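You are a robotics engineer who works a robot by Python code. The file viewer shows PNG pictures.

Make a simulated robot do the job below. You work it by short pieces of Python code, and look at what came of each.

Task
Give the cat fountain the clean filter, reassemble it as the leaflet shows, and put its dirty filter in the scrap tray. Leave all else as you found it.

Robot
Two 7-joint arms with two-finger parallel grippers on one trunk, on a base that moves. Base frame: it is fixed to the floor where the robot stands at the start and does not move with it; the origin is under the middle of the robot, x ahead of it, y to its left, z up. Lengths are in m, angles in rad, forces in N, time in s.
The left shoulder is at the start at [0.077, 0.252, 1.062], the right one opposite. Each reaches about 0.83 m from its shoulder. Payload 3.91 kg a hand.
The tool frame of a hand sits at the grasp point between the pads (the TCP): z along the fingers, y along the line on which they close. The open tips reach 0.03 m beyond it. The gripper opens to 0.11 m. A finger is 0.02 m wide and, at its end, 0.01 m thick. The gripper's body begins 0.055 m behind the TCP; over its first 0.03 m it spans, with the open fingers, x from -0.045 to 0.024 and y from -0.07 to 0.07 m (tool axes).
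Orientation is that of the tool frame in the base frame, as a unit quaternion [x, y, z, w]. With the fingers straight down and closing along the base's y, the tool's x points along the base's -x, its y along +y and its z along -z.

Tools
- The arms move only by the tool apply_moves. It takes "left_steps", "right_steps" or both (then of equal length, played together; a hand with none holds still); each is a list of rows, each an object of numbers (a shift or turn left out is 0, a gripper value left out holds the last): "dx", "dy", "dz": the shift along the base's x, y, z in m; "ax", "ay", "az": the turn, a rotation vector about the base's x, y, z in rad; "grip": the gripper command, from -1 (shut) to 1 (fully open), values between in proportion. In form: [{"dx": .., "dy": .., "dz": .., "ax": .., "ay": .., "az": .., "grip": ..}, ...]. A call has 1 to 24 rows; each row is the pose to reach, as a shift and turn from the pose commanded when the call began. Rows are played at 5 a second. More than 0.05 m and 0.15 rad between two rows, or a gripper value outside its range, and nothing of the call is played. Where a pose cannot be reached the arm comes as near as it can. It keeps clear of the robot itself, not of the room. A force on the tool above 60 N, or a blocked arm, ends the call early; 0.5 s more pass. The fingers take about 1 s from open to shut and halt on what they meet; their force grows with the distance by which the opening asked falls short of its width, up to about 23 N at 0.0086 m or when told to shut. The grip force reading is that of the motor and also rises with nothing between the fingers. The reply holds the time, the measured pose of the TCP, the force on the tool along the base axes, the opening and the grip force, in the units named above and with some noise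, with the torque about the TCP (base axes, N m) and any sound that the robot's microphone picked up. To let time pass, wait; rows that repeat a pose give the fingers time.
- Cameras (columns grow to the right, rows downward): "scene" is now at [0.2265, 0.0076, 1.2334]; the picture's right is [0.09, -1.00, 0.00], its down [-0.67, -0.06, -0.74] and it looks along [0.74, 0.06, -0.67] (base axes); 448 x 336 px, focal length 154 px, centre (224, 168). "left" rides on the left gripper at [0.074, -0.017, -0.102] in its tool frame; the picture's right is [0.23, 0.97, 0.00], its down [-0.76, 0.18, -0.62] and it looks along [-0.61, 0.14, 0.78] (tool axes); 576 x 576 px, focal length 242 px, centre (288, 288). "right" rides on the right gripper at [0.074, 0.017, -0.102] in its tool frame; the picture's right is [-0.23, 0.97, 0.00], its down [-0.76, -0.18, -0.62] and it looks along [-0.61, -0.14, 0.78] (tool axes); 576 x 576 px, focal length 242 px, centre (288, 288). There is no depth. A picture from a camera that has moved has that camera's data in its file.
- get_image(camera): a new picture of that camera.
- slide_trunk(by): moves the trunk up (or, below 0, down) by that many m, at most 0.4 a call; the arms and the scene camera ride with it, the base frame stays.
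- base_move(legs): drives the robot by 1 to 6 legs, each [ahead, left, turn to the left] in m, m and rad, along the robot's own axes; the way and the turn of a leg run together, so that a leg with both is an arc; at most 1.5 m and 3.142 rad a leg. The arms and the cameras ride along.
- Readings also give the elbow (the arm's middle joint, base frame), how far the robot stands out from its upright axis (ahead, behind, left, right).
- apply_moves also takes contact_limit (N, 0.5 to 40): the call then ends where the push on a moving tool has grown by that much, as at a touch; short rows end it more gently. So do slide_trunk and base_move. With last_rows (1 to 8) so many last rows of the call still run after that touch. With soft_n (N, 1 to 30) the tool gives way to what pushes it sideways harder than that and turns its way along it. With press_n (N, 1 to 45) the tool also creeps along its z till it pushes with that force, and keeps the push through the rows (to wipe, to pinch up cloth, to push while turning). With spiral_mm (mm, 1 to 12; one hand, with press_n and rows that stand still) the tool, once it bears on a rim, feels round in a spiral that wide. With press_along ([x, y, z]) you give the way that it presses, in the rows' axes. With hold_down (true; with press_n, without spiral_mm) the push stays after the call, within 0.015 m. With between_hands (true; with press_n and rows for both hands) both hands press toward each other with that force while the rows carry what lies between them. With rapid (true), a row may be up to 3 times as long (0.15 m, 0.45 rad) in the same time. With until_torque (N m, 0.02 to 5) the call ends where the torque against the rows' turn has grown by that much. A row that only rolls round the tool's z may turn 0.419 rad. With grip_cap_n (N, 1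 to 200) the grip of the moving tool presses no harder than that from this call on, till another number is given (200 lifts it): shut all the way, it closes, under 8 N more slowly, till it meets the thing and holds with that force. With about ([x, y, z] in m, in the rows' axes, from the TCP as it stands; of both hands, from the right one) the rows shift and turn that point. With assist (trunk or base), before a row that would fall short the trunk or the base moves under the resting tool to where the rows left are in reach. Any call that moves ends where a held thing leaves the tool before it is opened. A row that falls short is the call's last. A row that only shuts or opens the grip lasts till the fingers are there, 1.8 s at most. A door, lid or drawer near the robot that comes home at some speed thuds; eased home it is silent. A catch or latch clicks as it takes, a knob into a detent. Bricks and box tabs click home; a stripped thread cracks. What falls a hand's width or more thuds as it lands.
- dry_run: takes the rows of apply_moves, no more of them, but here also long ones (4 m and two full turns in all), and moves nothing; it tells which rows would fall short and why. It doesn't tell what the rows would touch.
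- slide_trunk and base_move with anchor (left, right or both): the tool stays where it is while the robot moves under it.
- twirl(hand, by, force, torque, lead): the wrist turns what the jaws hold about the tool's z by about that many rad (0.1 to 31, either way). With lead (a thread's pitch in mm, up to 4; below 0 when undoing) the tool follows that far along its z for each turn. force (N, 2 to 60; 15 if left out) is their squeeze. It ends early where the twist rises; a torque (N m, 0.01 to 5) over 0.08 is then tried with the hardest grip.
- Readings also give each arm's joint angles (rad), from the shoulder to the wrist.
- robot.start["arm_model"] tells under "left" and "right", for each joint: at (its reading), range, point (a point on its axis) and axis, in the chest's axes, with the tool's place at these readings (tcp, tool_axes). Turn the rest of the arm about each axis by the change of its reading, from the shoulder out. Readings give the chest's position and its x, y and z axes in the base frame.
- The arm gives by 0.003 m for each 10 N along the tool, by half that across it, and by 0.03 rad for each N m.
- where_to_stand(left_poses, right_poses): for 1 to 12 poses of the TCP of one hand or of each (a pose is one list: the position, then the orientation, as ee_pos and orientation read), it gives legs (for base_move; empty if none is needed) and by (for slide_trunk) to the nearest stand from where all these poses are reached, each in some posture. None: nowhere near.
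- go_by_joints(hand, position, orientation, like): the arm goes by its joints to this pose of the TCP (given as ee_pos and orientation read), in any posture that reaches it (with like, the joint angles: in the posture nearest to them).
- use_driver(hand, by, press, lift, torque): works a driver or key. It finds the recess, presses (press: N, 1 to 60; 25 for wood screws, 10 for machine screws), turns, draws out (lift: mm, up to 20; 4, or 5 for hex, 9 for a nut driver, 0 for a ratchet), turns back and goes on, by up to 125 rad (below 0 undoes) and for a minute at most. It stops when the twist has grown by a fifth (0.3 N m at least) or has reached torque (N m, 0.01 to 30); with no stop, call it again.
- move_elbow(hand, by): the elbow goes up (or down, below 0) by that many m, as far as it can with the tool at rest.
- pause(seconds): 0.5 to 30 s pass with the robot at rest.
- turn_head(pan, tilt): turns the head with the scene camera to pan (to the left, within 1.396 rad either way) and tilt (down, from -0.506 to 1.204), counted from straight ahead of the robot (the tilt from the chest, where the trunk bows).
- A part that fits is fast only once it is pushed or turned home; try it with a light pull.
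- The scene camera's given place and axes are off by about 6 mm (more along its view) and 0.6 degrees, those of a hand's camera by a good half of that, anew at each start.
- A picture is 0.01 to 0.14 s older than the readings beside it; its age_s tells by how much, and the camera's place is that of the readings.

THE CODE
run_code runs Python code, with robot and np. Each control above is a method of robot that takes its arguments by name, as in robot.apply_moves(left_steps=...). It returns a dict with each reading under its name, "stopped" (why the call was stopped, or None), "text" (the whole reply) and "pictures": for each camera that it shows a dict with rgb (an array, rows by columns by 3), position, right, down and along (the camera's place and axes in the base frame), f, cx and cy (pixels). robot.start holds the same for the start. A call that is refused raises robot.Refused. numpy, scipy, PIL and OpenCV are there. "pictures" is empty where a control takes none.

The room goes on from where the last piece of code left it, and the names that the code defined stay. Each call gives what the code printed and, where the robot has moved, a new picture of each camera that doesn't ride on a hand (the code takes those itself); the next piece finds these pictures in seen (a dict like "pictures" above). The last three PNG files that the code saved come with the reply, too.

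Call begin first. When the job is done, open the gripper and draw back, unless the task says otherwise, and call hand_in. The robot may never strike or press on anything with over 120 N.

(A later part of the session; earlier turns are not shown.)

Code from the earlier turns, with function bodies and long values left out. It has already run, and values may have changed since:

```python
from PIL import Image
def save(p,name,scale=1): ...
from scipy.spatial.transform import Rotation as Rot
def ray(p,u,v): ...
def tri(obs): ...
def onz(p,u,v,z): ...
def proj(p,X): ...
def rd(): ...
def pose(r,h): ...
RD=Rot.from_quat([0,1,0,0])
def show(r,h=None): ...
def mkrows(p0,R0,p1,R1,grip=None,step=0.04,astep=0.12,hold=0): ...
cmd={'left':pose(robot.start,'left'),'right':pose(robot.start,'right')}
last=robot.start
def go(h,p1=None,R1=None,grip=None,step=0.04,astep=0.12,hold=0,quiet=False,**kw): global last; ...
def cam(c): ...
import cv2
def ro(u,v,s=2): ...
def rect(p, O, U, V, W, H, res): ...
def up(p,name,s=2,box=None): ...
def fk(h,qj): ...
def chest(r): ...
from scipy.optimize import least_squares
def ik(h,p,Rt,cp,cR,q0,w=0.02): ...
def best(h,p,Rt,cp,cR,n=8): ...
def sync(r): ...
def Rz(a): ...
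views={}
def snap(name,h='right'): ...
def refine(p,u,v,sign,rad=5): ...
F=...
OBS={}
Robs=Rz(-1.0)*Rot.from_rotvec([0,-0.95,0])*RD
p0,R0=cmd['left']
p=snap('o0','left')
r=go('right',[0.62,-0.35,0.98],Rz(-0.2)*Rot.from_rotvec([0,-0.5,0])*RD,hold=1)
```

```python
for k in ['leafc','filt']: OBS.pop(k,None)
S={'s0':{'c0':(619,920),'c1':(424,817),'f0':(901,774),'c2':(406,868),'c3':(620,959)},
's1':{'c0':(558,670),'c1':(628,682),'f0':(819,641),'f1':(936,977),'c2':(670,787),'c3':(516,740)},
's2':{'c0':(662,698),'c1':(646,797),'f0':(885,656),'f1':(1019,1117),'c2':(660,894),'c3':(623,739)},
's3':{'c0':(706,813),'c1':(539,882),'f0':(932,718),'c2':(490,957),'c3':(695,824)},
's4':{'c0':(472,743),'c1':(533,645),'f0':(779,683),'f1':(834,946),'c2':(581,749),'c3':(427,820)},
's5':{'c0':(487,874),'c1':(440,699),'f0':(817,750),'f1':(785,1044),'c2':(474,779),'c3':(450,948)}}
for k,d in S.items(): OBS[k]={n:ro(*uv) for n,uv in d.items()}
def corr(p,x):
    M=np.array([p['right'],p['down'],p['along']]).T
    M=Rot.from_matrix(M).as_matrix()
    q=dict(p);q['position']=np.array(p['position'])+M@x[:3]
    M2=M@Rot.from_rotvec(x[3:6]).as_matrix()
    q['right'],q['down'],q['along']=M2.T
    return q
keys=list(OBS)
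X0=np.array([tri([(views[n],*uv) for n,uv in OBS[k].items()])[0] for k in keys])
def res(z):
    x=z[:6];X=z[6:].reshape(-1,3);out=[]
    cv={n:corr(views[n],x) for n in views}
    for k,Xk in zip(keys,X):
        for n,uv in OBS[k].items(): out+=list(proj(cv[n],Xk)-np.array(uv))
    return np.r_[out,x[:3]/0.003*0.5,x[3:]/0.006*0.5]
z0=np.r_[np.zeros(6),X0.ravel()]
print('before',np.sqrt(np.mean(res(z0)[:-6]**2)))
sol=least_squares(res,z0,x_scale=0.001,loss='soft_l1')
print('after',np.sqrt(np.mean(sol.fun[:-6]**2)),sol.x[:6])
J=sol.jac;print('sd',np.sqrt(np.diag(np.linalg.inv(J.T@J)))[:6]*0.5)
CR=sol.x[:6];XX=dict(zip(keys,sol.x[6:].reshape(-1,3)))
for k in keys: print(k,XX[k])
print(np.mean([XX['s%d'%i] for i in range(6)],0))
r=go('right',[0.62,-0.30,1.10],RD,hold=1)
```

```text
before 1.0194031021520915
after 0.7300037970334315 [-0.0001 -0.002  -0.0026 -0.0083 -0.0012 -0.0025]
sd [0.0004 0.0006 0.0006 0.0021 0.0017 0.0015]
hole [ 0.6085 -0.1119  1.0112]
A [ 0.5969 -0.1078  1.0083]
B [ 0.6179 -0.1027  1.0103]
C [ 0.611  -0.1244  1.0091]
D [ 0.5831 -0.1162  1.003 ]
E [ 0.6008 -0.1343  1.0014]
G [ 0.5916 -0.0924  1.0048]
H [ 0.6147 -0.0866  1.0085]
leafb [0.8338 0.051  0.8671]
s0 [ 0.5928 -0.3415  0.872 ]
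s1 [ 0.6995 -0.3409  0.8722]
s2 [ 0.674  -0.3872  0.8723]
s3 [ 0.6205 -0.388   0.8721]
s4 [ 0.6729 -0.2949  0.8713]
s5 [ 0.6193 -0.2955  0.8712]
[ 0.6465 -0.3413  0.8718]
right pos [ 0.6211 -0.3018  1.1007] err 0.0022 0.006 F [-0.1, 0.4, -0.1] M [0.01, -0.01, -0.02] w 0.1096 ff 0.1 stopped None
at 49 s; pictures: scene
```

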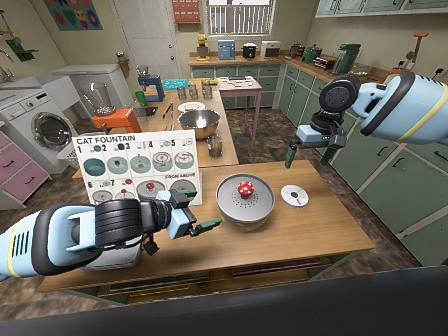

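```python
from scipy.ndimage import map_coordinates, gaussian_filter
def V(n): return corr(views[n],CR) if not n.startswith('o') else corr(views[n],CL)
CL=np.zeros(6)
def circ(c,rad,n=72,a0=0,a1=2*np.pi):
    a=np.linspace(a0,a1,n);return np.array(c)+np.stack([rad*np.cos(a),rad*np.sin(a),0*a],1)
def overlay(p,curves,name,box=(140,240,440,540),s=4,pts=[]):
    im=np.array(Image.fromarray(p['rgb']).rotate(180).crop(box).resize((int((box[2]-box[0])*s),int((box[3]-box[1])*s)),Image.BICUBIC))
    cols=[(0,255,0),(255,0,255),(0,0,255),(255,128,0),(0,255,255),(255,255,0)]
    for i,cv in enumerate(curves):
        uv=(576-proj(p,cv)-np.array(box[:2]))*s
        for a in uv: cv2.circle(im,(int(a[0]),int(a[1])),1,cols[i%6],-1)
    for X in pts:
        a=(576-proj(p,X)-np.array(box[:2]))*s; cv2.drawMarker(im,(int(a[0]),int(a[1])),(255,0,0),cv2.MARKER_CROSS,12,1)
    Image.fromarray(im).save(name)
def bx(u,v,box=(140,240,440,540),s=4): return 576-(box[0]+u/s),576-(box[1]+v/s)
def fitcirc(obs,x0):
    # obs: list of (view, [(u,v)..]) ; x=(cx,cy,z,r)
    def f(x): return np.array([np.linalg.norm(onz(p,u,v,x[2])[:2]-x[:2])-x[3] for p,l in obs for u,v in l])
    s=least_squares(f,x0,x_scale=0.001);return s.x,np.abs(s.fun).max()
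rim=[(V('f0'),[ro(*a) for a in [(338,860),(560,1108),(781,860),(565,618),(400,1030),(715,1030)]]),
(V('f1'),[ro(*a) for a in [(304,820),(500,1011),(718,780),(530,585)]]),
(V('f2'),[ro(*a) for a in [(387,820),(608,1071),(818,835),(600,606)]])]
x,e=fitcirc(rim,[0.61,-0.11,0.97,0.1]);print(x,e)
ps=[cam('right') for i in range(4)]
for p in ps: print(p['position'],p['along'])
# heights on axis from the left view
o=V('o0');C=np.array([0.6085,-0.1119])
def onaxis(p,u,v,C):
    oo,d=ray(p,u,v);t=((C-oo[:2])@d[:2])/(d[:2]@d[:2]);X=oo+t*d
    return X[2],np.cross(np.r_[d[:2]/np.linalg.norm(d[:2]),0],np.r_[X[:2]-C,0])[2]
for n,uv in dict(top=(662,318),capL=(568,386),capR=(744,416),capLt=(571,362),capRt=(748,392),stemL=(604,455),stemR=(686,466),tubeL=(612,478),tubeR=(668,485),hubLt=(590,487),hubRt=(686,498),hubLb=(587,515),hubRb=(683,527),botL=(262,770),botR=(920,920),rimL=(297,447),rimR=(997,590)).items(): print(n,np.round(onaxis(o,*bx(*uv),C),4))
overlay(V('f0'),[circ([x[0],x[1],x[2]],x[3]),circ([0.6085,-0.1119,0.997],0.027)],'a.png',box=(140,270,440,570),pts=[XX['hole']])
```

```text
[ 0.6084 -0.112   0.9621  0.1035] 0.0010063124888089053
[ 0.5452 -0.2846  1.2025] [ 0.6071 -0.1385 -0.7825]
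[ 0.5452 -0.2846  1.2025] [ 0.6071 -0.1385 -0.7825]
[ 0.5452 -0.2846  1.2025] [ 0.6071 -0.1385 -0.7825]
[ 0.5452 -0.2846  1.2025] [ 0.6071 -0.1385 -0.7825]
top [1.0143 0.0066]
capL [0.9885 0.0315]
capR [ 0.99   -0.0231]
capLt [0.9959 0.0319]
capRt [ 0.9973 -0.0231]
stemL [0.9696 0.0167]
stemR [ 0.9713 -0.0086]
tubeL [0.9632 0.0131]
tubeR [ 0.9645 -0.0042]
hubLt [0.9593 0.0192]
hubRt [ 0.9619 -0.0103]
hubLb [0.9507 0.0186]
hubRb [ 0.9531 -0.0109]
botL [0.8711 0.0993]
botR [ 0.8739 -0.0932]
rimL [0.9623 0.1067]
rimR [ 0.9632 -0.0985]
at 49 s; pictures: a.png
```

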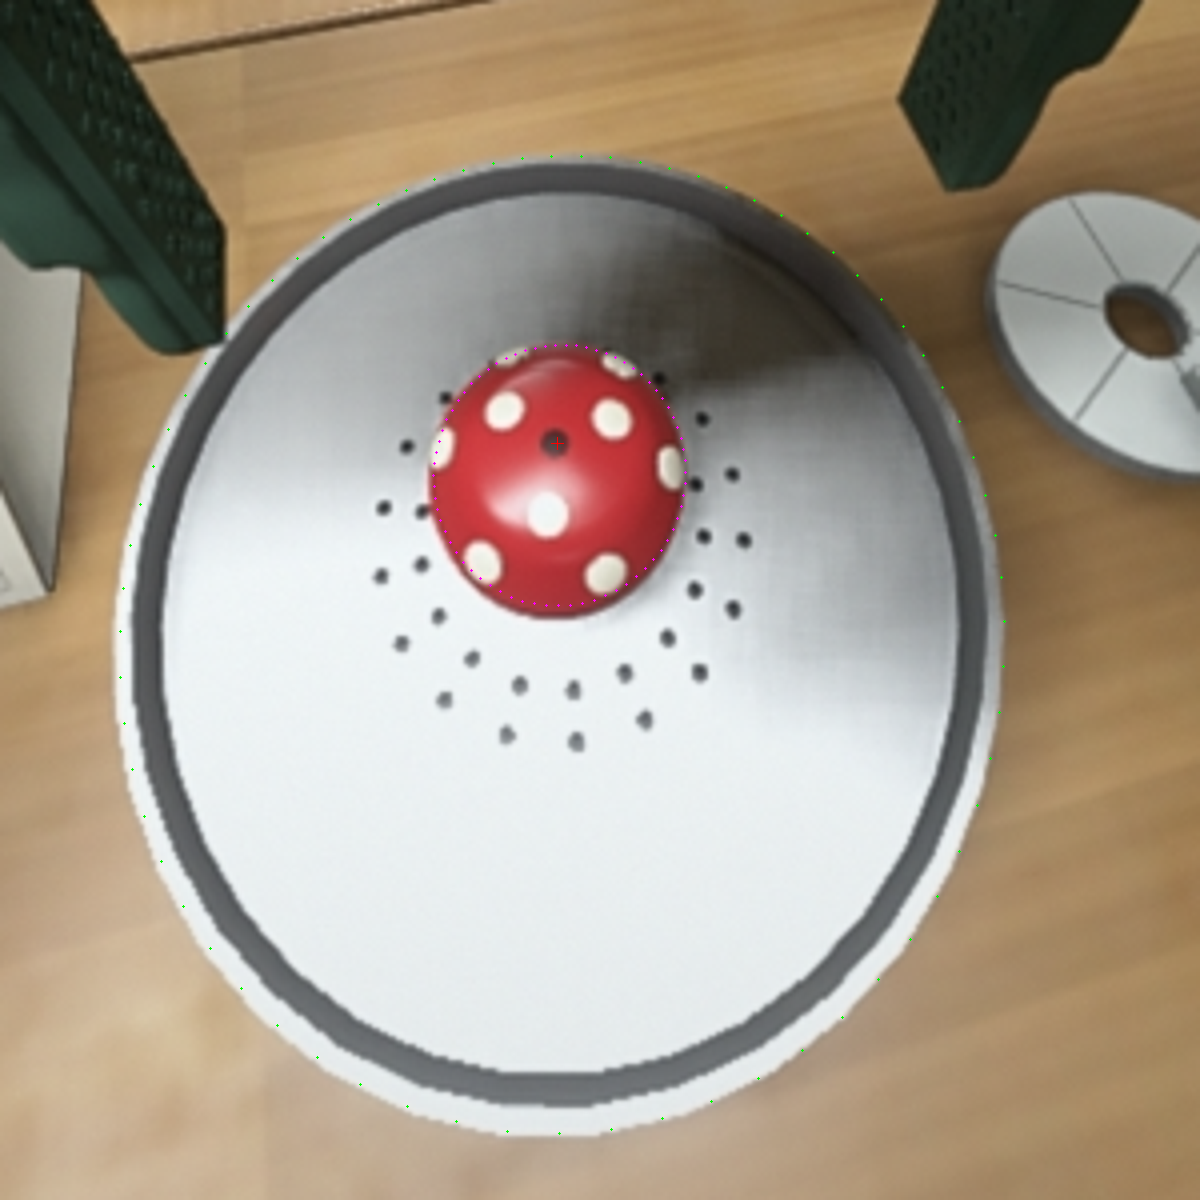

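```python
def now(): 
    global last
    return last
def mv(h,p1=None,R1=None,grip=None,step=0.04,astep=0.12,hold=0,fix=0,quiet=False,**kw):
    global last
    p0,R0=pose(last,h)
    if p1 is None: p1=p0
    if R1 is None: R1=R0
    p1=np.array(p1,float)
    rows=mkrows(p0,R0,p1,R1,grip,step,astep,hold)
    assert len(rows)<=24,len(rows)
    r=robot.apply_moves(**{h+'_steps':rows},**kw);last=r
    for i in range(fix):
        pm,Rm=pose(r,h)
        if r['stopped'] or (np.linalg.norm(pm-p1)<0.0004 and (Rm*R1.inv()).magnitude()<0.004) or np.linalg.norm(pm-p1)>0.01: break
        r=robot.apply_moves(**{h+'_steps':mkrows(pm,Rm,p1,R1,None,step,astep,1)});last=r
    pm,Rm=pose(r,h)
    if not quiet: rep(r,h,p1,R1)
    return r
STD=('time_s','trunk travel','robot x','stands out','chest','head pan')
def rep(r,h,p1=None,R1=None):
    pm,Rm=pose(r,h)
    print(h,'pos',pm,('err %s %s'%(pm-p1,np.round((Rm*R1.inv()).as_rotvec(),3)) if p1 is not None else ''),'F',r[h+'_force'],'M',r[h+'_moment'],'w',r[h+'_grip_width'],'ff',r[h+'_finger_force'],'stopped',r['stopped'])
    for l in r['text'].split('\n'):
        k=l.split(':')[0]
        if k.startswith(STD) or (k.startswith(('left_','right_')) and 'mean' not in l) or 'joints allow' in k: continue
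        print('    >',l)
def rel(h,d=(0,0,0),rv=(0,0,0),n=1,grip=None,hold=0,**kw):
    global last
    rows=[]
    for i in list(range(1,n+1))+[n]*hold:
        row=dict(zip(['dx','dy','dz','ax','ay','az'],[float(a)*i/n for a in list(d)+list(rv)]))
        if grip is not None: row['grip']=grip
        rows.append(row)
    r=robot.apply_moves(**{h+'_steps':rows},**kw);last=r;rep(r,h);return r
def G(w): return w/0.11*2-1
C=np.array([0.6085,-0.112])
r=mv('right',[*C,1.08],RD,fix=1)
r=mv('right',[*C,1.004],RD,grip=G(0.08),step=0.02,fix=2)
p=snap('m0');pm,Rm=pose(last,'right');w=last['right_grip_width']/2
overlay(V('m0'),[circ([*C,0.997],0.027)],'a.png',box=(140,200,440,500),pts=[pm+Rm.apply([a,b,0.03]) for a in(-.01,.01) for b in (-w,w)]+[XX['hole']])
up(snap('o1','left'),'o1.png',4,(140,200,440,500))
```

```text
right pos [ 0.6075 -0.1097  1.0804] err [-0.001   0.0023  0.0004] [-0.002  0.    -0.002] F [0.0, 0.3, -0.1] M [-0.01, 0.01, -0.01] w 0.1096 ff 0.1 stopped None
right pos [ 0.6083 -0.1142  1.0033] err [-0.0002 -0.0022 -0.0007] [-0.006  0.002 -0.002] F [0.1, -0.7, 0.3] M [0.04, 0.02, -0.02] w 0.0796 ff 0.1 stopped None
at 54 s; pictures: scene, a.png, o1.png
```

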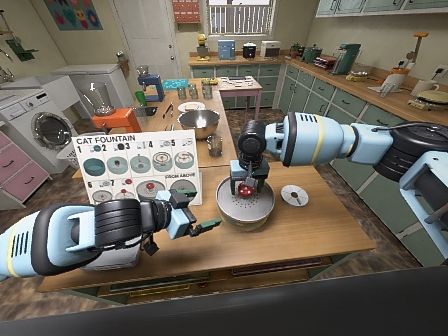

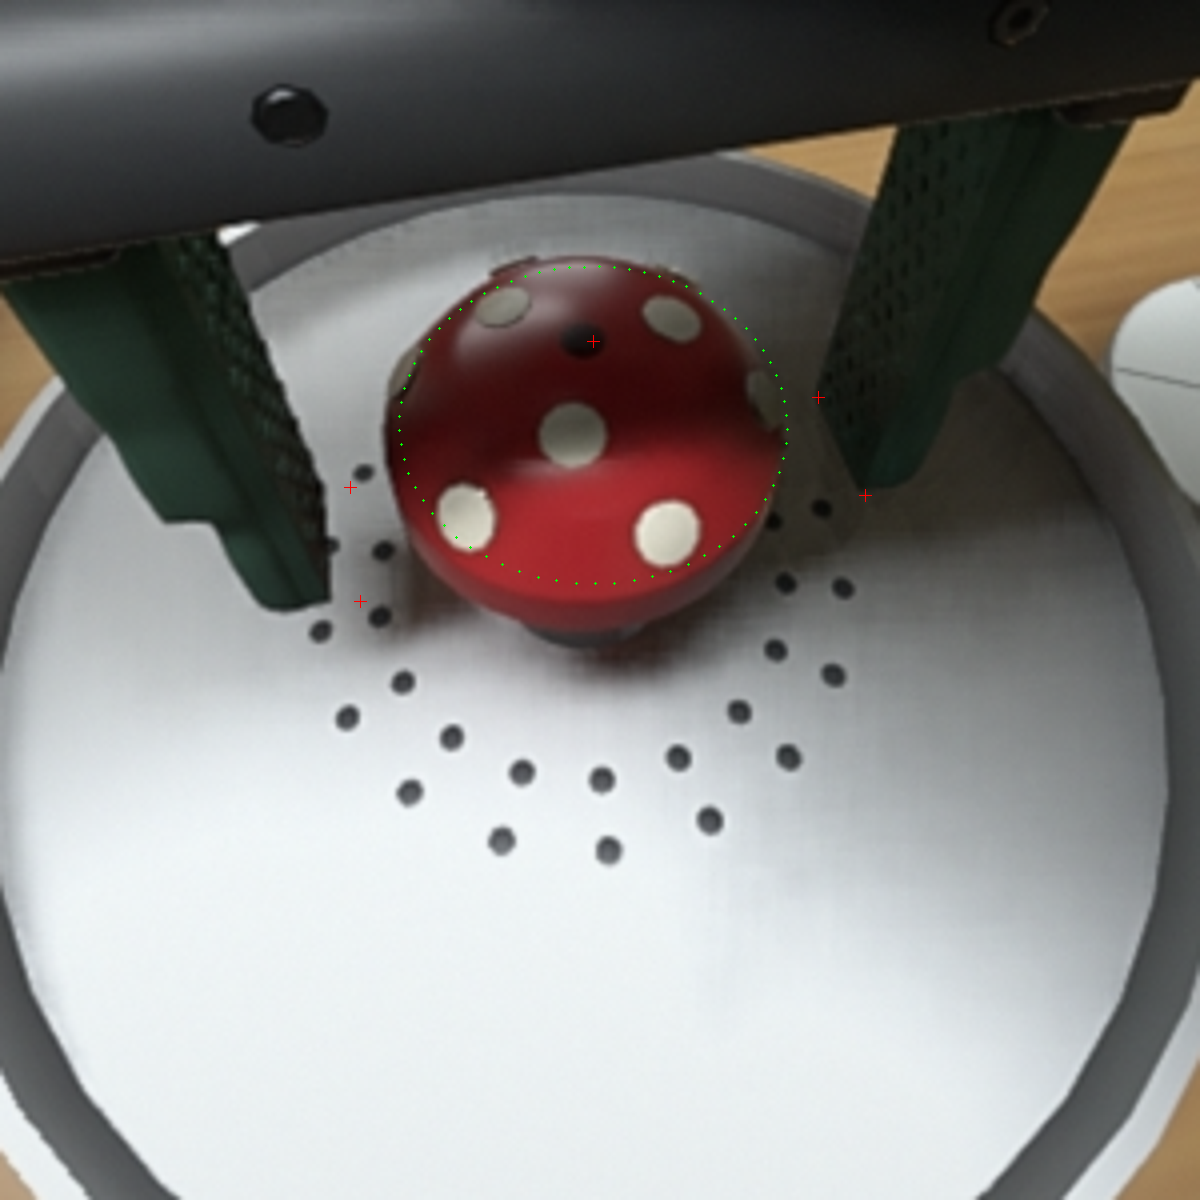

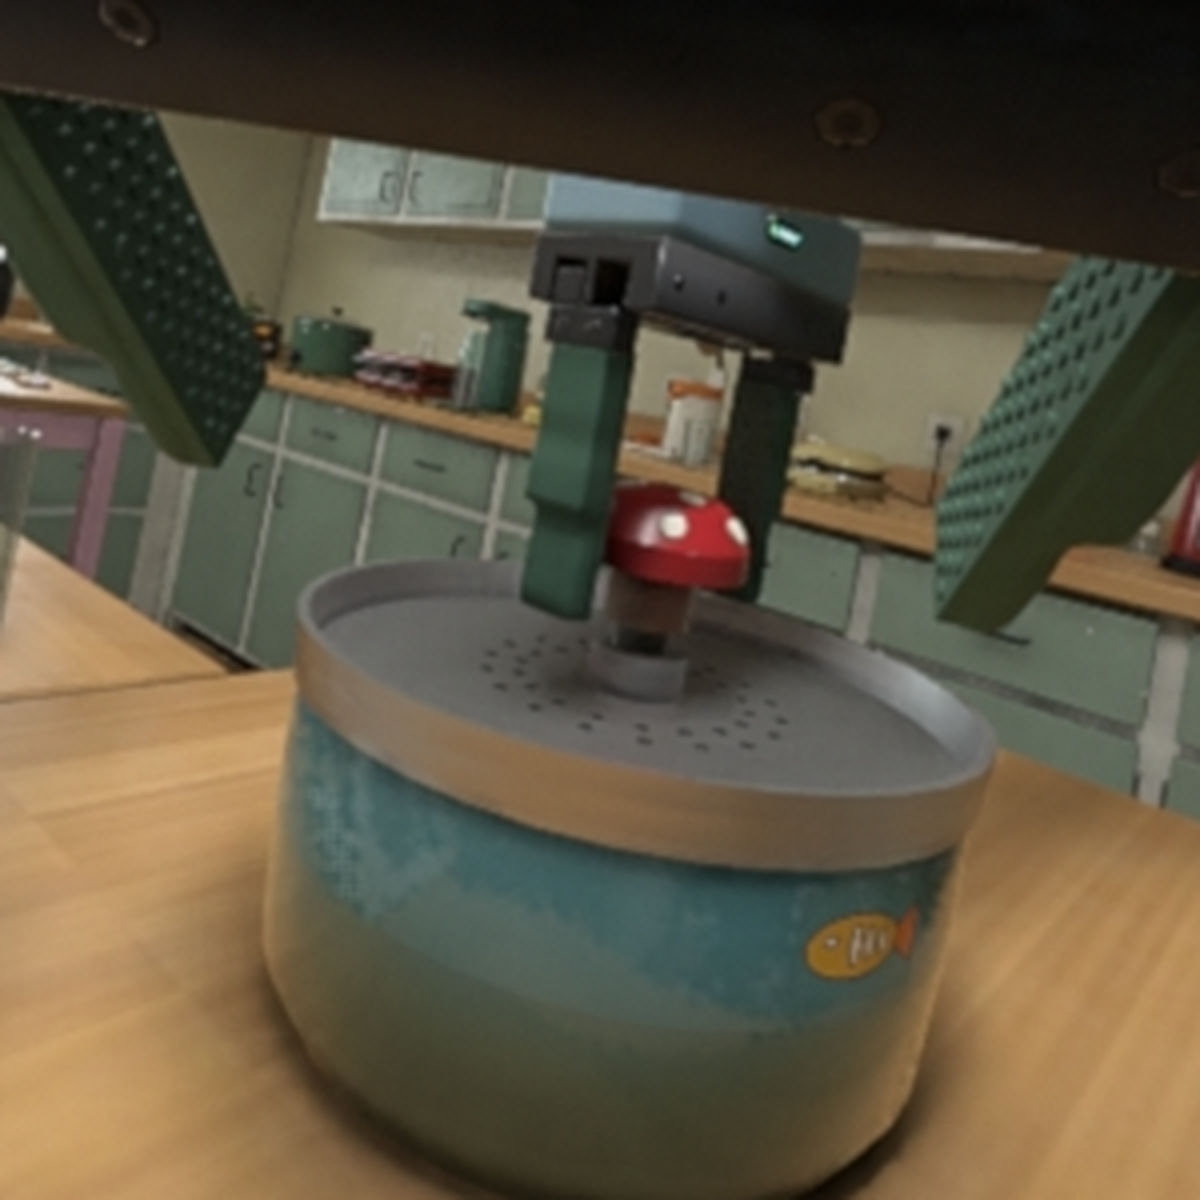

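```python
for i in range(2):
    r=robot.pause(seconds=0.7);last=r;rep(r,'right')
p=snap('m1');pm,Rm=pose(last,'right')
print(p['position'],views['m0']['position'])
bb=(140,200,440,500)
for k,uv,sg,rad in [('hole',(581,340),-1,8),('A',(573,434),1,12),('B',(503,306),1,10),('C',(672,318),1,10),('D',(668,534),1,12),('G',(466,517),1,12)]:
    OBS[k]['m0']=refine(views['m0'],*bx(*uv,box=bb),sg,rad)
# nominal camera in tool frame
M=np.array([p['right'],p['down'],p['along']]).T
camT={'position':Rm.inv().apply(p['position']-pm),'f':p['f'],'cx':288,'cy':288}
camT['right'],camT['down'],camT['along']=(Rm.inv().as_matrix()@M).T
print(camT)
FT=[(0.0796,[(-1,1,bx(327,490,bb)),(1,1,bx(329,600,bb)),(-1,-1,bx(820,398,bb)),(1,-1,bx(864,488,bb))]),
(0.1096,[(-1,1,ro(392,654)),(1,1,ro(391,711)),(-1,-1,ro(730,591)),(1,-1,ro(754,635))])]
def calib():
    global CR,XX,FP
    keys=list(OBS)
    X0=np.array([tri([(views[n],*uv) for n,uv in OBS[k].items()])[0] for k in keys])
    names=sorted({n for k in keys for n in OBS[k]})
    def res(z):
        x=z[:6];fp=z[6:9];X=z[9:9+3*len(keys)].reshape(-1,3);dv=z[9+3*len(keys):].reshape(-1,6);out=[]
        cv={n:corr(views[n],x+dv[i]) for i,n in enumerate(names)}
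        for k,Xk in zip(keys,X):
            for n,uv in OBS[k].items(): out+=list(proj(cv[n],Xk)-np.array(uv))
        ct=corr(camT,x)
        for w,l in FT:
            for a,b,uv in l: out+=list(proj(ct,[a*(0.01+fp[0]),b*(w/2+fp[1]),0.03+fp[2]])-np.array(uv))
        return np.r_[out,x[:3]/0.003*0.5,x[3:]/0.006*0.5,fp/0.0015*0.5,(dv/np.array([.0005]*3+[.002]*3)*0.5).ravel()]
    sol=least_squares(res,np.r_[np.zeros(9),X0.ravel(),np.zeros(6*len(names))],x_scale=0.001,loss='soft_l1')
    CR=sol.x[:6];FP=sol.x[6:9];XX=dict(zip(keys,sol.x[9:9+3*len(keys)].reshape(-1,3)))
    nn=len(sol.fun)-9-6*len(names)
    print('rms',np.sqrt(np.mean(sol.fun[:nn]**2)),'CR',CR,'FP',FP,'fing',sol.fun[nn-16:nn])
    for n,d in zip(names,sol.x[9+3*len(keys):].reshape(-1,6)): print(n,d)
calib()
print(XX['hole'],np.mean([XX['s%d'%i] for i in range(6)],0))
```

```text
right pos [ 0.6084 -0.114   1.0033]  F [0.2, -0.7, 0.7] M [0.03, 0.01, -0.02] w 0.0796 ff 0.0 stopped None
    > left_mean force: [-0.38, -0.15, 0.01]
    > right_mean force: [-0.07, 0.3, -0.33]
right pos [ 0.6084 -0.114   1.0033]  F [0.4, -0.4, -0.3] M [0.01, -0.02, 0.02] w 0.0796 ff 0.1 stopped None
    > left_mean force: [-0.18, -0.06, -0.16]
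    > right_mean force: [-0.17, 0.15, 0.21]
[ 0.534  -0.0933  1.1066] [ 0.534  -0.0935  1.1066]
{'position': array([ 0.0746,  0.0199, -0.1033]), 'f': 242.3, 'cx': 288, 'cy': 288, 'right': array([-0.2258,  0.9742, -0.0022]), 'down': array([-0.7608, -0.1777, -0.6243]), 'along': array([-0.6085, -0.1393,  0.7812])}
rms 0.8025002276850448 CR [-0.0033 -0.0009 -0.0028 -0.0054  0.005  -0.0028] FP [-0.0006  0.002  -0.0013] fing [ 0.8131 -0.2893 -0.3074  0.1879 -0.0659  0.4463  0.1316 -0.3087 -0.726
 -0.4188 -0.8832  0.2879 -0.5461  0.3625 -0.7226 -0.3   ]
c0 [ 0.0015  0.0002  0.0003 -0.0009  0.0036  0.0015]
c1 [ 0.0002 -0.0005 -0.      0.0016  0.0016 -0.0007]
c2 [ 0.001  -0.0003 -0.0011  0.0017  0.0014  0.0012]
c3 [ 0.0006  0.0004  0.0002 -0.0018  0.002   0.0002]
f0 [-0.0001  0.0001 -0.0001 -0.0002  0.     -0.0003]
f1 [ 0.0006  0.     -0.0003 -0.0002  0.0006 -0.0003]
f2 [ 0.0008  0.0003  0.0001 -0.001   0.002  -0.0002]
m0 [-0.0003 -0.0002  0.0004  0.0005 -0.0005  0.0001]
[ 0.6084 -0.1133  1.0114] [ 0.6472 -0.3424  0.8715]
at 55 s; pictures: scene
```

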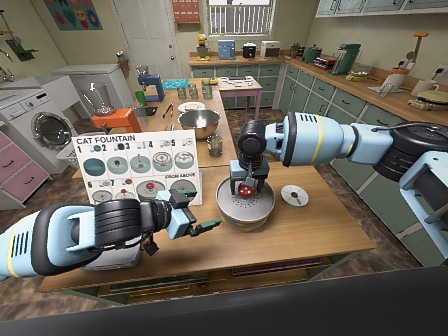

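```python
def chk(h='right'):
    global last
    r=robot.pause(seconds=0.5);last=r;p=cam(h);pm,Rm=pose(r,h);cp,cR=chest(r)
    pf,Rf,_=fk(h,r[h+'_joint angles'])
    print('tcp',pm,'fk-tcp',cp+cR@pf-pm,'cam in tool',Rm.inv().apply(p['position']-pm),Rm.inv().apply(p['along']),'w',r[h+'_grip_width'],r['trunk travel left (down, up)'],cp)
chk()
rel('right',grip=1.0,hold=2);chk()
rel('right',d=(0,0.002,0),hold=1);chk()
rel('right',d=(0,0.002,0),hold=1);chk()
rel('right',d=(0,-0.002,0),hold=1);chk()
```

```text
tcp [ 0.6084 -0.114   1.0033] fk-tcp [ 0.0001  0.0021 -0.0003] cam in tool [ 0.0746  0.0199 -0.1033] [-0.6085 -0.1393  0.7812] w 0.0796 [-0.477, 0.037] [0.1538 0.0008 1.2269]
right pos [ 0.6084 -0.114   1.0033]  F [0.4, 0.2, -0.7] M [-0.01, -0.01, 0.03] w 0.1098 ff 0.0 stopped None
    > left_mean force: [-0.03, 0.2, -0.07]
    > right_mean force: [-0.09, 0.03, 0.2]
tcp [ 0.6084 -0.114   1.0033] fk-tcp [ 0.0001  0.0021 -0.0003] cam in tool [ 0.0746  0.0199 -0.1033] [-0.6085 -0.1393  0.7812] w 0.1098 [-0.477, 0.037] [0.1538 0.0008 1.2269]
right pos [ 0.609  -0.1098  1.0044]  F [-1.0, -0.2, -0.4] M [0.0, 0.0, 0.01] w 0.1098 ff 0.0 stopped None
tcp [ 0.6089 -0.1098  1.0044] fk-tcp [-0.0002 -0.0004 -0.0014] cam in tool [ 0.075   0.0162 -0.1012] [-0.6079 -0.1394  0.7816] w 0.1098 [-0.477, 0.037] [0.1538 0.0008 1.2269]
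right pos [ 0.6085 -0.1093  1.0049]  F [0.8, -0.4, -0.2] M [0.02, 0.02, 0.01] w 0.1098 ff 0.0 stopped None
tcp [ 0.6085 -0.1093  1.0049] fk-tcp [ 0.0002  0.0017 -0.0012] cam in tool [ 0.0737  0.0171 -0.1018] [-0.6089 -0.1403  0.7806] w 0.1098 [-0.477, 0.037] [0.1538 0.0008 1.2269]
right pos [ 0.6082 -0.1114  1.0037]  F [0.0, -0.4, 1.6] M [0.0, -0.02, 0.0] w 0.1098 ff 0.1 stopped None
tcp [ 0.6082 -0.1114  1.0037] fk-tcp [ 0.0002  0.0015 -0.0009] cam in tool [ 0.0748  0.017  -0.101 ] [-0.6085 -0.14    0.781 ] w 0.1098 [-0.477, 0.037] [0.1538 0.0007 1.2269]
at 60 s; pictures: scene
```

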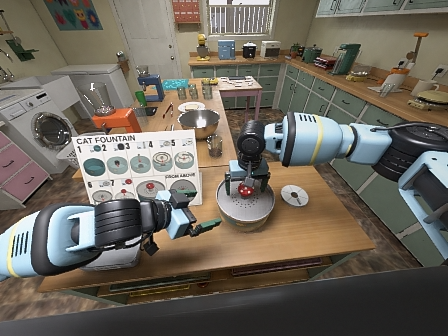

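```python
log=[]
def sample(h='right'):
    r=last;p=cam(h);pm,Rm=pose(r,h);cp,cR=chest(r)
    pf,Rf,_=fk(h,r[h+'_joint angles'])
    return dict(tcp=pm,R=Rm,fk=cp+cR@pf,Rf=Rot.from_matrix(cR@Rf),p=p)
off=np.zeros(3)
for d in [(0,0,0.01),(0,-0.004,0),(0.004,0,0),(0,0.004,0),(-0.004,0,0),(0,-0.002,0),(0,0,-0.005),(0,0,-0.005)]:
    last=robot.apply_moves(right_steps=[dict(dx=d[0],dy=d[1],dz=d[2])]*2);off=off+d
    s=sample();s['off']=off.copy();log.append(s)
    p=s['p'];M=np.array([p['right'],p['down'],p['along']]).T
    Mt=np.array([camT['right'],camT['down'],camT['along']]).T
    Rc=Rot.from_matrix(M@Mt.T);pc=p['position']-Rc.apply([0.0744,0.0173,-0.1016])
    u0=proj(corr(p,CR),XX['A']);uv=refine(p,*u0,1,13)
    print('tcp',s['tcp']-off,'fk',s['fk']-off,'cam',pc-off,'R',np.round((s['R']*RD.inv()).as_rotvec(),3),np.round((Rc*RD.inv()).as_rotvec(),3),'A',onz(corr(p,CR),*uv,XX['A'][2])[:2])
print(XX['A'])
```

```text
tcp [ 0.608  -0.111   1.0046] fk [ 0.608  -0.1108  1.0029] cam [ 0.608  -0.112   1.0056] R [-0.004  0.002 -0.002] [-0.005  0.002 -0.004] A [ 0.5966 -0.1107]
tcp [ 0.607  -0.1117  1.0051] fk [ 0.6085 -0.111   1.003 ] cam [ 0.6082 -0.1122  1.0046] R [-0.004  0.002  0.   ] [-0.005  0.    -0.003] A [ 0.596  -0.1102]
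tcp [ 0.6083 -0.1118  1.0043] fk [ 0.6087 -0.111   1.0037] cam [ 0.6083 -0.1118  1.0038] R [-0.006  0.002 -0.002] [-0.006  0.003 -0.004] A [ 0.5969 -0.1101]
tcp [ 0.6085 -0.1114  1.0039] fk [ 0.6076 -0.1097  1.0031] cam [ 0.6075 -0.1104  1.0046] R [-0.006  0.002 -0.002] [-0.006  0.002 -0.004] A [ 0.5973 -0.1095]
tcp [ 0.6081 -0.1108  1.0042] fk [ 0.6081 -0.1126  1.0044] cam [ 0.6071 -0.1115  1.0045] R [-0.004  0.002 -0.002] [-0.006  0.002 -0.003] A [ 0.5945 -0.1101]
tcp [ 0.6083 -0.1112  1.0044] fk [ 0.6075 -0.1114  1.0036] cam [ 0.6077 -0.1111  1.0049] R [-0.006  0.002  0.   ] [-0.005  0.001 -0.001] A [ 0.5971 -0.1109]
tcp [ 0.6083 -0.1114  1.0035] fk [ 0.6086 -0.1118  1.0036] cam [ 0.6088 -0.1115  1.0038] R [-0.006  0.002 -0.002] [-0.007  0.001 -0.004] A [ 0.5966 -0.1106]
tcp [ 0.6079 -0.1104  1.0034] fk [ 0.6083 -0.1118  1.0038] cam [ 0.6078 -0.1116  1.0039] R [-0.006  0.002 -0.002] [-0.008  0.002 -0.001] A [ 0.5957 -0.1107]
[ 0.5969 -0.1095  1.0049]
at 66 s; pictures: scene
```

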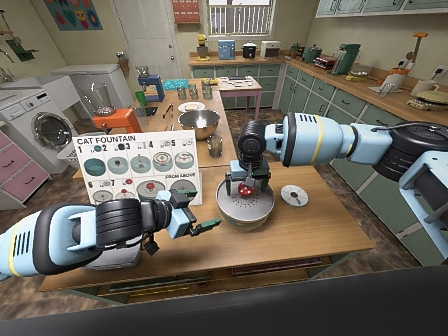

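```python
Ms=[];ps=[]
for s in log:
    p=s['p'];M=np.array([p['right'],p['down'],p['along']]).T
    Ms.append(s['R'].inv().as_matrix()@M);ps.append(s['R'].inv().apply(p['position']-s['tcp']))
Mt=Rot.from_matrix(np.array(Ms)).mean().as_matrix();print(np.mean(ps,0),Mt.T)
camT['position']=np.array([0.0744,0.0171,-0.1018]);camT['right'],camT['down'],camT['along']=Mt.T
def est(h='right'):
    s=sample(h)
    if h=='right':
        p=s['p'];M=np.array([p['right'],p['down'],p['along']]).T
        Rc=Rot.from_matrix(M@Mt.T);Ra=Rot.concatenate([Rc,s['R'],s['Rf']]).mean()
        pc=p['position']-Ra.apply(camT['position'])
        return (pc+s['tcp']+s['fk'])/3,Ra,p
    return s['tcp'],s['R'],s['p']
def snap(name,h='right'):
    pe,Re,p=est(h);p=dict(p)
    if h=='right':
        p['position']=pe+Re.apply(camT['position']);p['right'],p['down'],p['along']=(Re.as_matrix()@Mt).T
    p['tcp']=pe;p['R']=Re
    views[name]=p;return p
p=snap('m2');print(p['tcp'])
for k in ['A','B','C','D','G','hole']: OBS[k].pop('m0',None)
for k,uv in [('hole',(581,340)),('A',(573,434)),('B',(503,306)),('C',(672,318)),('D',(668,534)),('G',(466,517))]:
    OBS[k]['m0']=bx(*uv,box=bb)
calib()
for k in 'ABCDG':print(k,XX[k])
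print(XX['hole'],np.mean([XX['s%d'%i] for i in range(6)],0))
overlay(V('m2'),[circ([*XX['hole'][:2],0.9965],0.0275),circ([*XX['hole'][:2],0.9885],0.0275)],'a.png',box=(140,200,440,500),pts=[p['tcp']+p['R'].apply([a,b,0.03]) for a in(-.01,.01) for b in (-.0549,.0549)]+[XX[k] for k in ['hole','A','B','C','D','G']])
```

```text
[ 0.0745  0.0172 -0.1019] [[-0.2272  0.9739 -0.0015]
 [-0.7604 -0.1783 -0.6245]
 [-0.6084 -0.1407  0.781 ]]
[ 0.608  -0.1131  1.0036]
rms 0.4407711176524349 CR [-0.0001 -0.0012 -0.0029 -0.0051  0.0018 -0.0031] FP [-0.0007  0.0017 -0.0008] fing [ 1.161  -0.3229 -0.0426  0.1352  0.4485  0.492   0.6156 -0.2186 -0.1334
 -0.5212 -0.3562  0.1438 -0.1216  0.4438 -0.3234 -0.1613]
c0 [ 0.0007 -0.0001  0.0001  0.0002  0.0018  0.0014]
c1 [-0.0003 -0.      0.0002 -0.0005 -0.0004 -0.0009]
c2 [ 0.0001  0.0001 -0.0002 -0.0001 -0.0005  0.0004]
c3 [-0.0002  0.0002 -0.0002 -0.0008 -0.0002 -0.0009]
f0 [-0.0003  0.      0.      0.0001 -0.0011  0.0001]
f1 [-0.0002  0.0006  0.0004 -0.0019 -0.0008  0.0006]
f2 [-0.0001 -0.0004 -0.0003  0.0017 -0.0003 -0.0001]
m0 [-0.0007 -0.0003 -0.0001  0.0007 -0.0012  0.0001]
A [ 0.597  -0.107   1.0082]
B [ 0.618  -0.102   1.0101]
C [ 0.6112 -0.1238  1.0096]
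D [ 0.5831 -0.1158  1.0037]
G [ 0.5917 -0.0923  1.0023]
[ 0.6087 -0.111   1.0114] [ 0.6464 -0.3409  0.8717]
at 66 s; pictures: a.png
```

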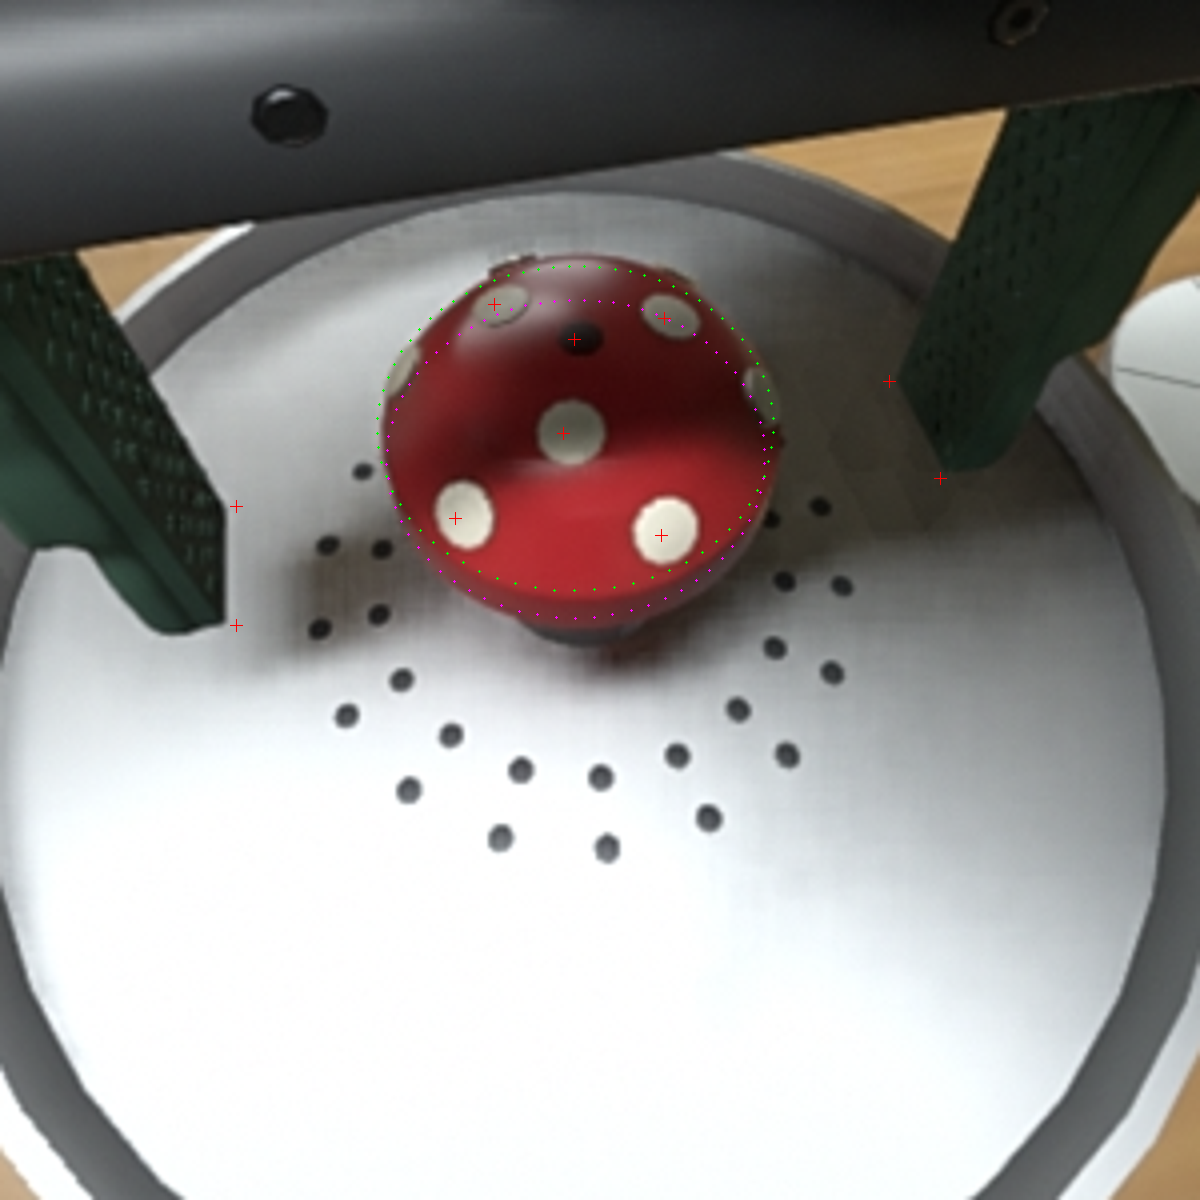

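```python
K={'right':(np.array([0.608,-0.1132,1.0037]),Rot.from_rotvec([-0.0055,0.002,-0.002])*RD),'left':pose(last,'left')}
def mv(h,p1=None,R1=None,grip=None,step=0.04,astep=0.12,hold=0,gain=0.0,d=None,**kw):
    global last
    p0,R0=K[h]
    if d is not None: p1=p0+np.array(d)
    if p1 is None: p1=p0
    if R1 is None: R1=R0
    p1=np.array(p1,float)
    rows=mkrows(p0,R0,p1,R1,grip,step,astep,hold)
    assert len(rows)<=24,len(rows)
    r=robot.apply_moves(**{h+'_steps':rows},**kw);last=r
    pe,Re,_=est(h)
    if r['stopped'] or np.linalg.norm(pe-p1)>0.005 or kw.get('press_n') or kw.get('soft_n'): K[h]=(pe,Re)
    else: K[h]=(p1+gain*(pe-p1),Rot.from_rotvec(gain*(Re*R1.inv()).as_rotvec())*R1)
    print(h,'est',pe,'err',np.round((pe-p1)*1000,1),np.round((Re*R1.inv()).as_rotvec(),3),'F',r[h+'_force'],'M',r[h+'_moment'],'w',r[h+'_grip_width'],'ff',r[h+'_finger_force'],'stopped',r['stopped'])
    for l in r['text'].split('\n'):
        k=l.split(':')[0]
        if k.startswith(STD) or (k.startswith(('left_','right_')) and not ('mean' in k and k.startswith(h))) or 'joints allow' in k: continue
        print('    >',l)
    return r
C=np.array([0.6086,-0.1119])
mv('right',[*C,1.004],RD,grip=G(0.066),hold=3)
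mv('right',grip=-1,hold=3,grip_cap_n=15)
up(snap('m3'),'a.png',4,(140,200,440,500))
mv('right',d=(0,0,0.006),step=0.002,hold=3,contact_limit=12)
up(snap('o2','left'),'o1.png',4,(140,200,440,500))
```

```text
right est [ 0.6092 -0.1117  1.0041] err [0.6 0.2 0.1] [ 0.001  0.001 -0.001] F [0.2, 0.0, -0.3] M [0.0, 0.01, 0.01] w 0.0659 ff 0.2 stopped None
    > right_mean force: [0.09, 0.03, 0.28]
right est [ 0.6082 -0.1121  1.0054] err [-0.4 -0.2  1.4] [-0.    -0.001 -0.002] F [0.4, -0.3, 2.6] M [-0.02, -0.01, 0.02] w 0.0543 ff 13.4 stopped None
    > right_mean force: [-0.22, -0.45, 1.72]
right est [ 0.6082 -0.1106  1.0101] err [-0.4  1.3  0.1] [-0.    -0.001 -0.001] F [0.2, 0.1, -0.4] M [0.02, 0.06, 0.02] w 0.0543 ff 13.9 stopped None
    > right_mean force: [0.22, 0.04, 0.03]
    > heard: pop
at 70 s; pictures: scene, a.png, o1.png
```

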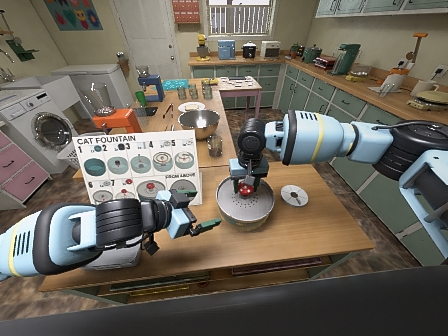

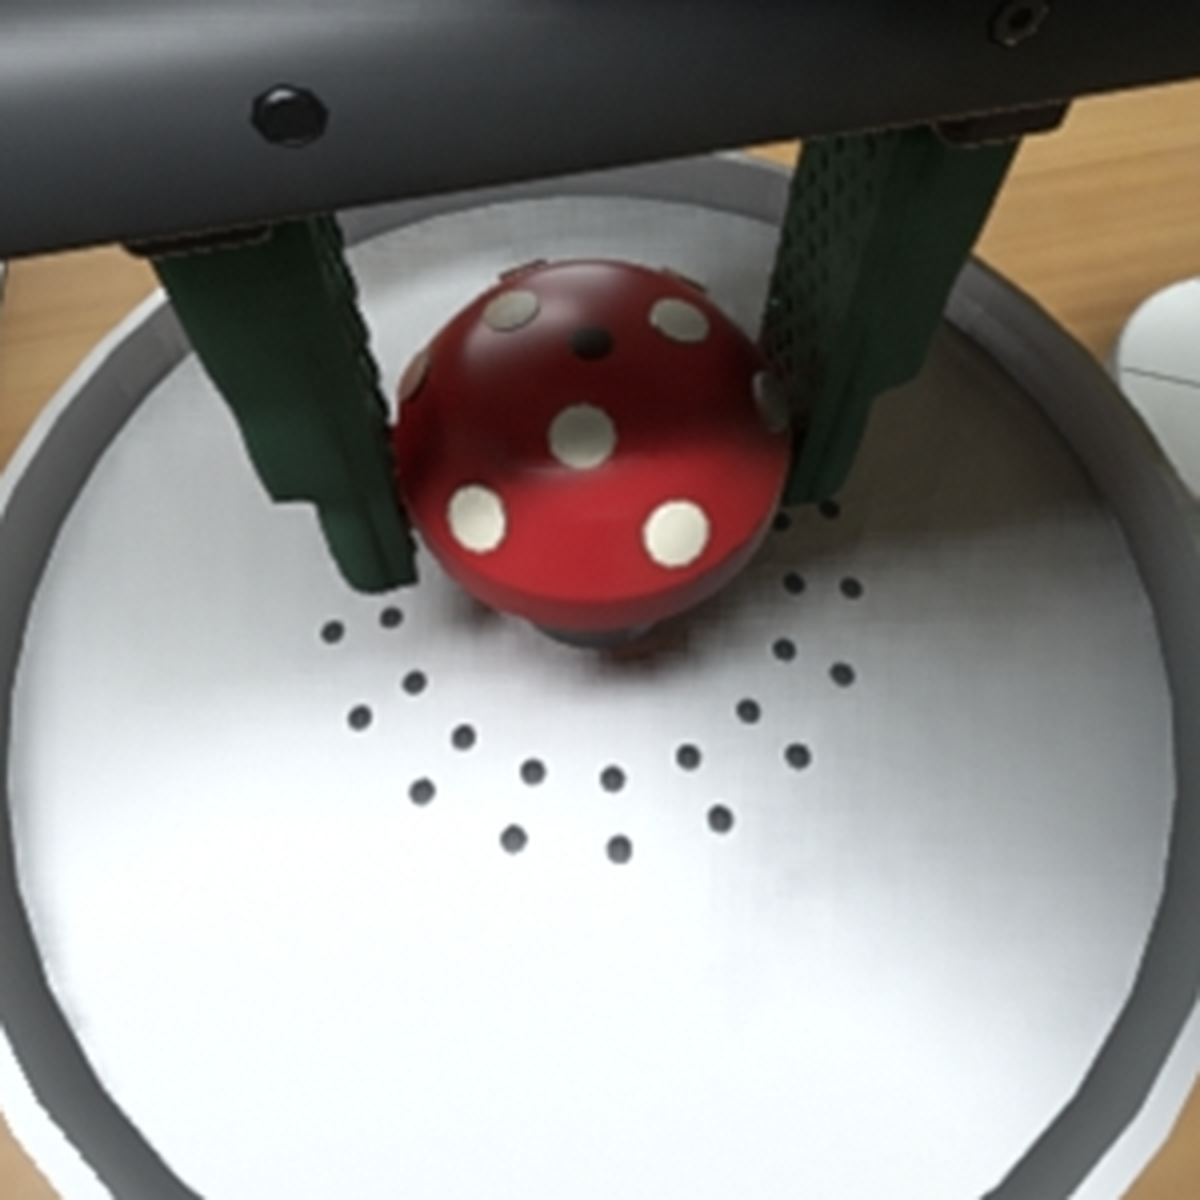

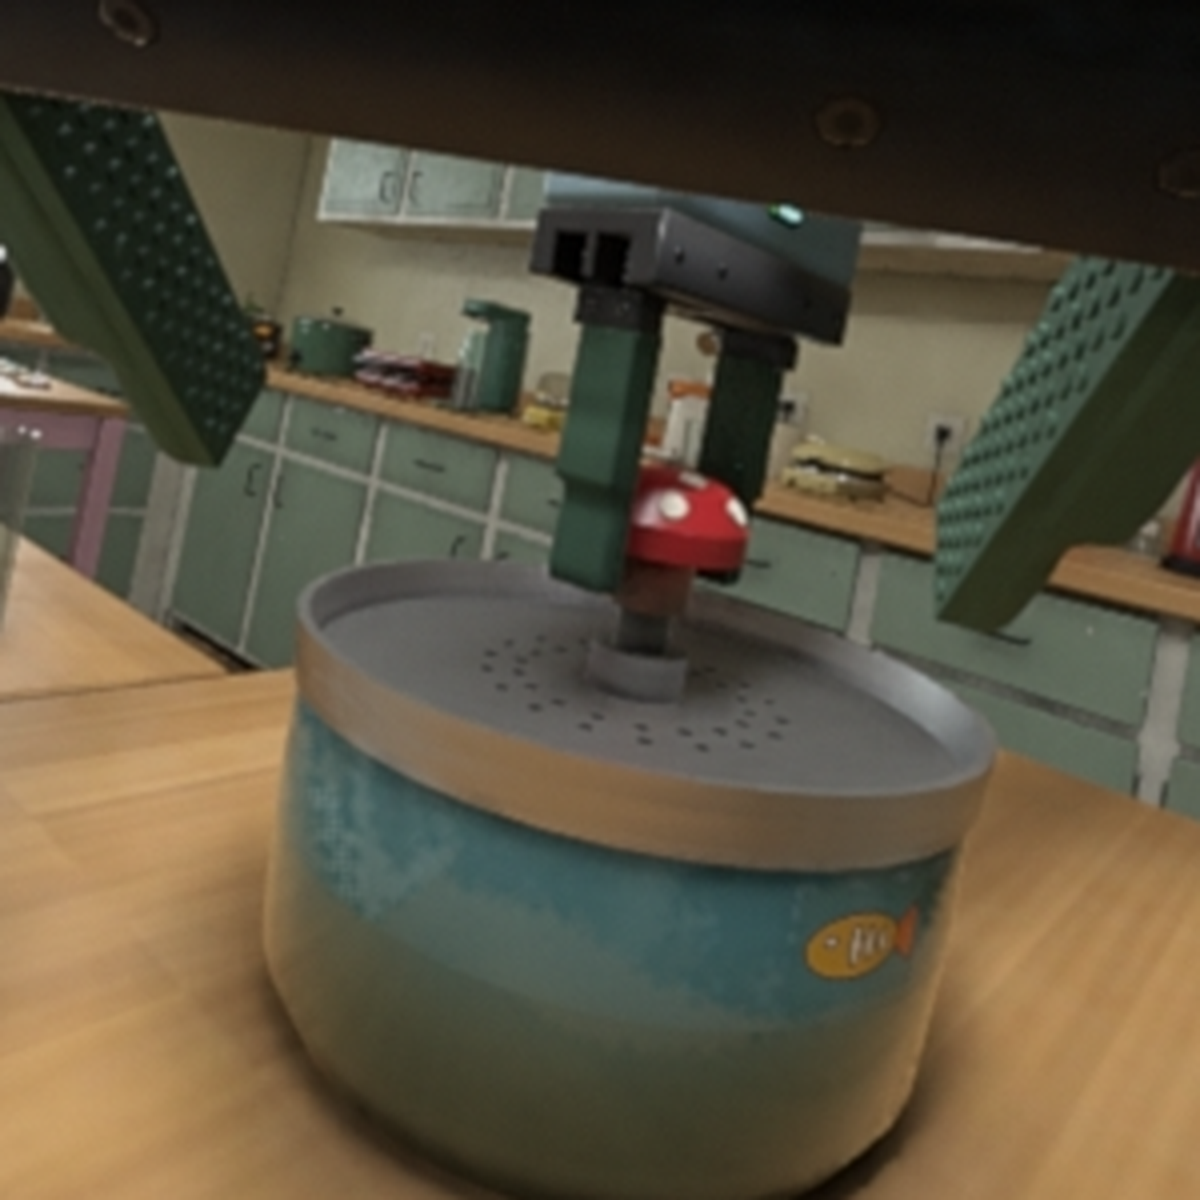

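```python
mv('right',d=(0,0,0.02),step=0.005,hold=2,contact_limit=6)
up(snap('o3','left'),'o0.png',4,(140,200,440,500))
mv('right',d=(0,0,0.025),step=0.01,hold=2,contact_limit=6)
up(snap('o4','left'),'o1.png',4,(140,200,440,500))
up(snap('m4'),'a.png',4,(140,200,440,500))
```

```text
right est [ 0.6087 -0.1115  1.0304] err [0.1 0.4 0.4] [ 0.    -0.001 -0.   ] F [0.9, 0.1, 0.4] M [0.04, 0.03, -0.02] w 0.0543 ff 13.4 stopped None
    > right_mean force: [0.11, -0.41, -0.91]
right est [ 0.6092 -0.1117  1.0548] err [ 0.6  0.2 -0.2] [ 0.001 -0.001 -0.001] F [0.7, 0.4, -0.6] M [-0.03, 0.0, 0.0] w 0.0543 ff 13.4 stopped None
    > right_mean force: [0.58, -0.14, -0.02]
at 73 s; pictures: scene, o0.png, o1.png, a.png
```

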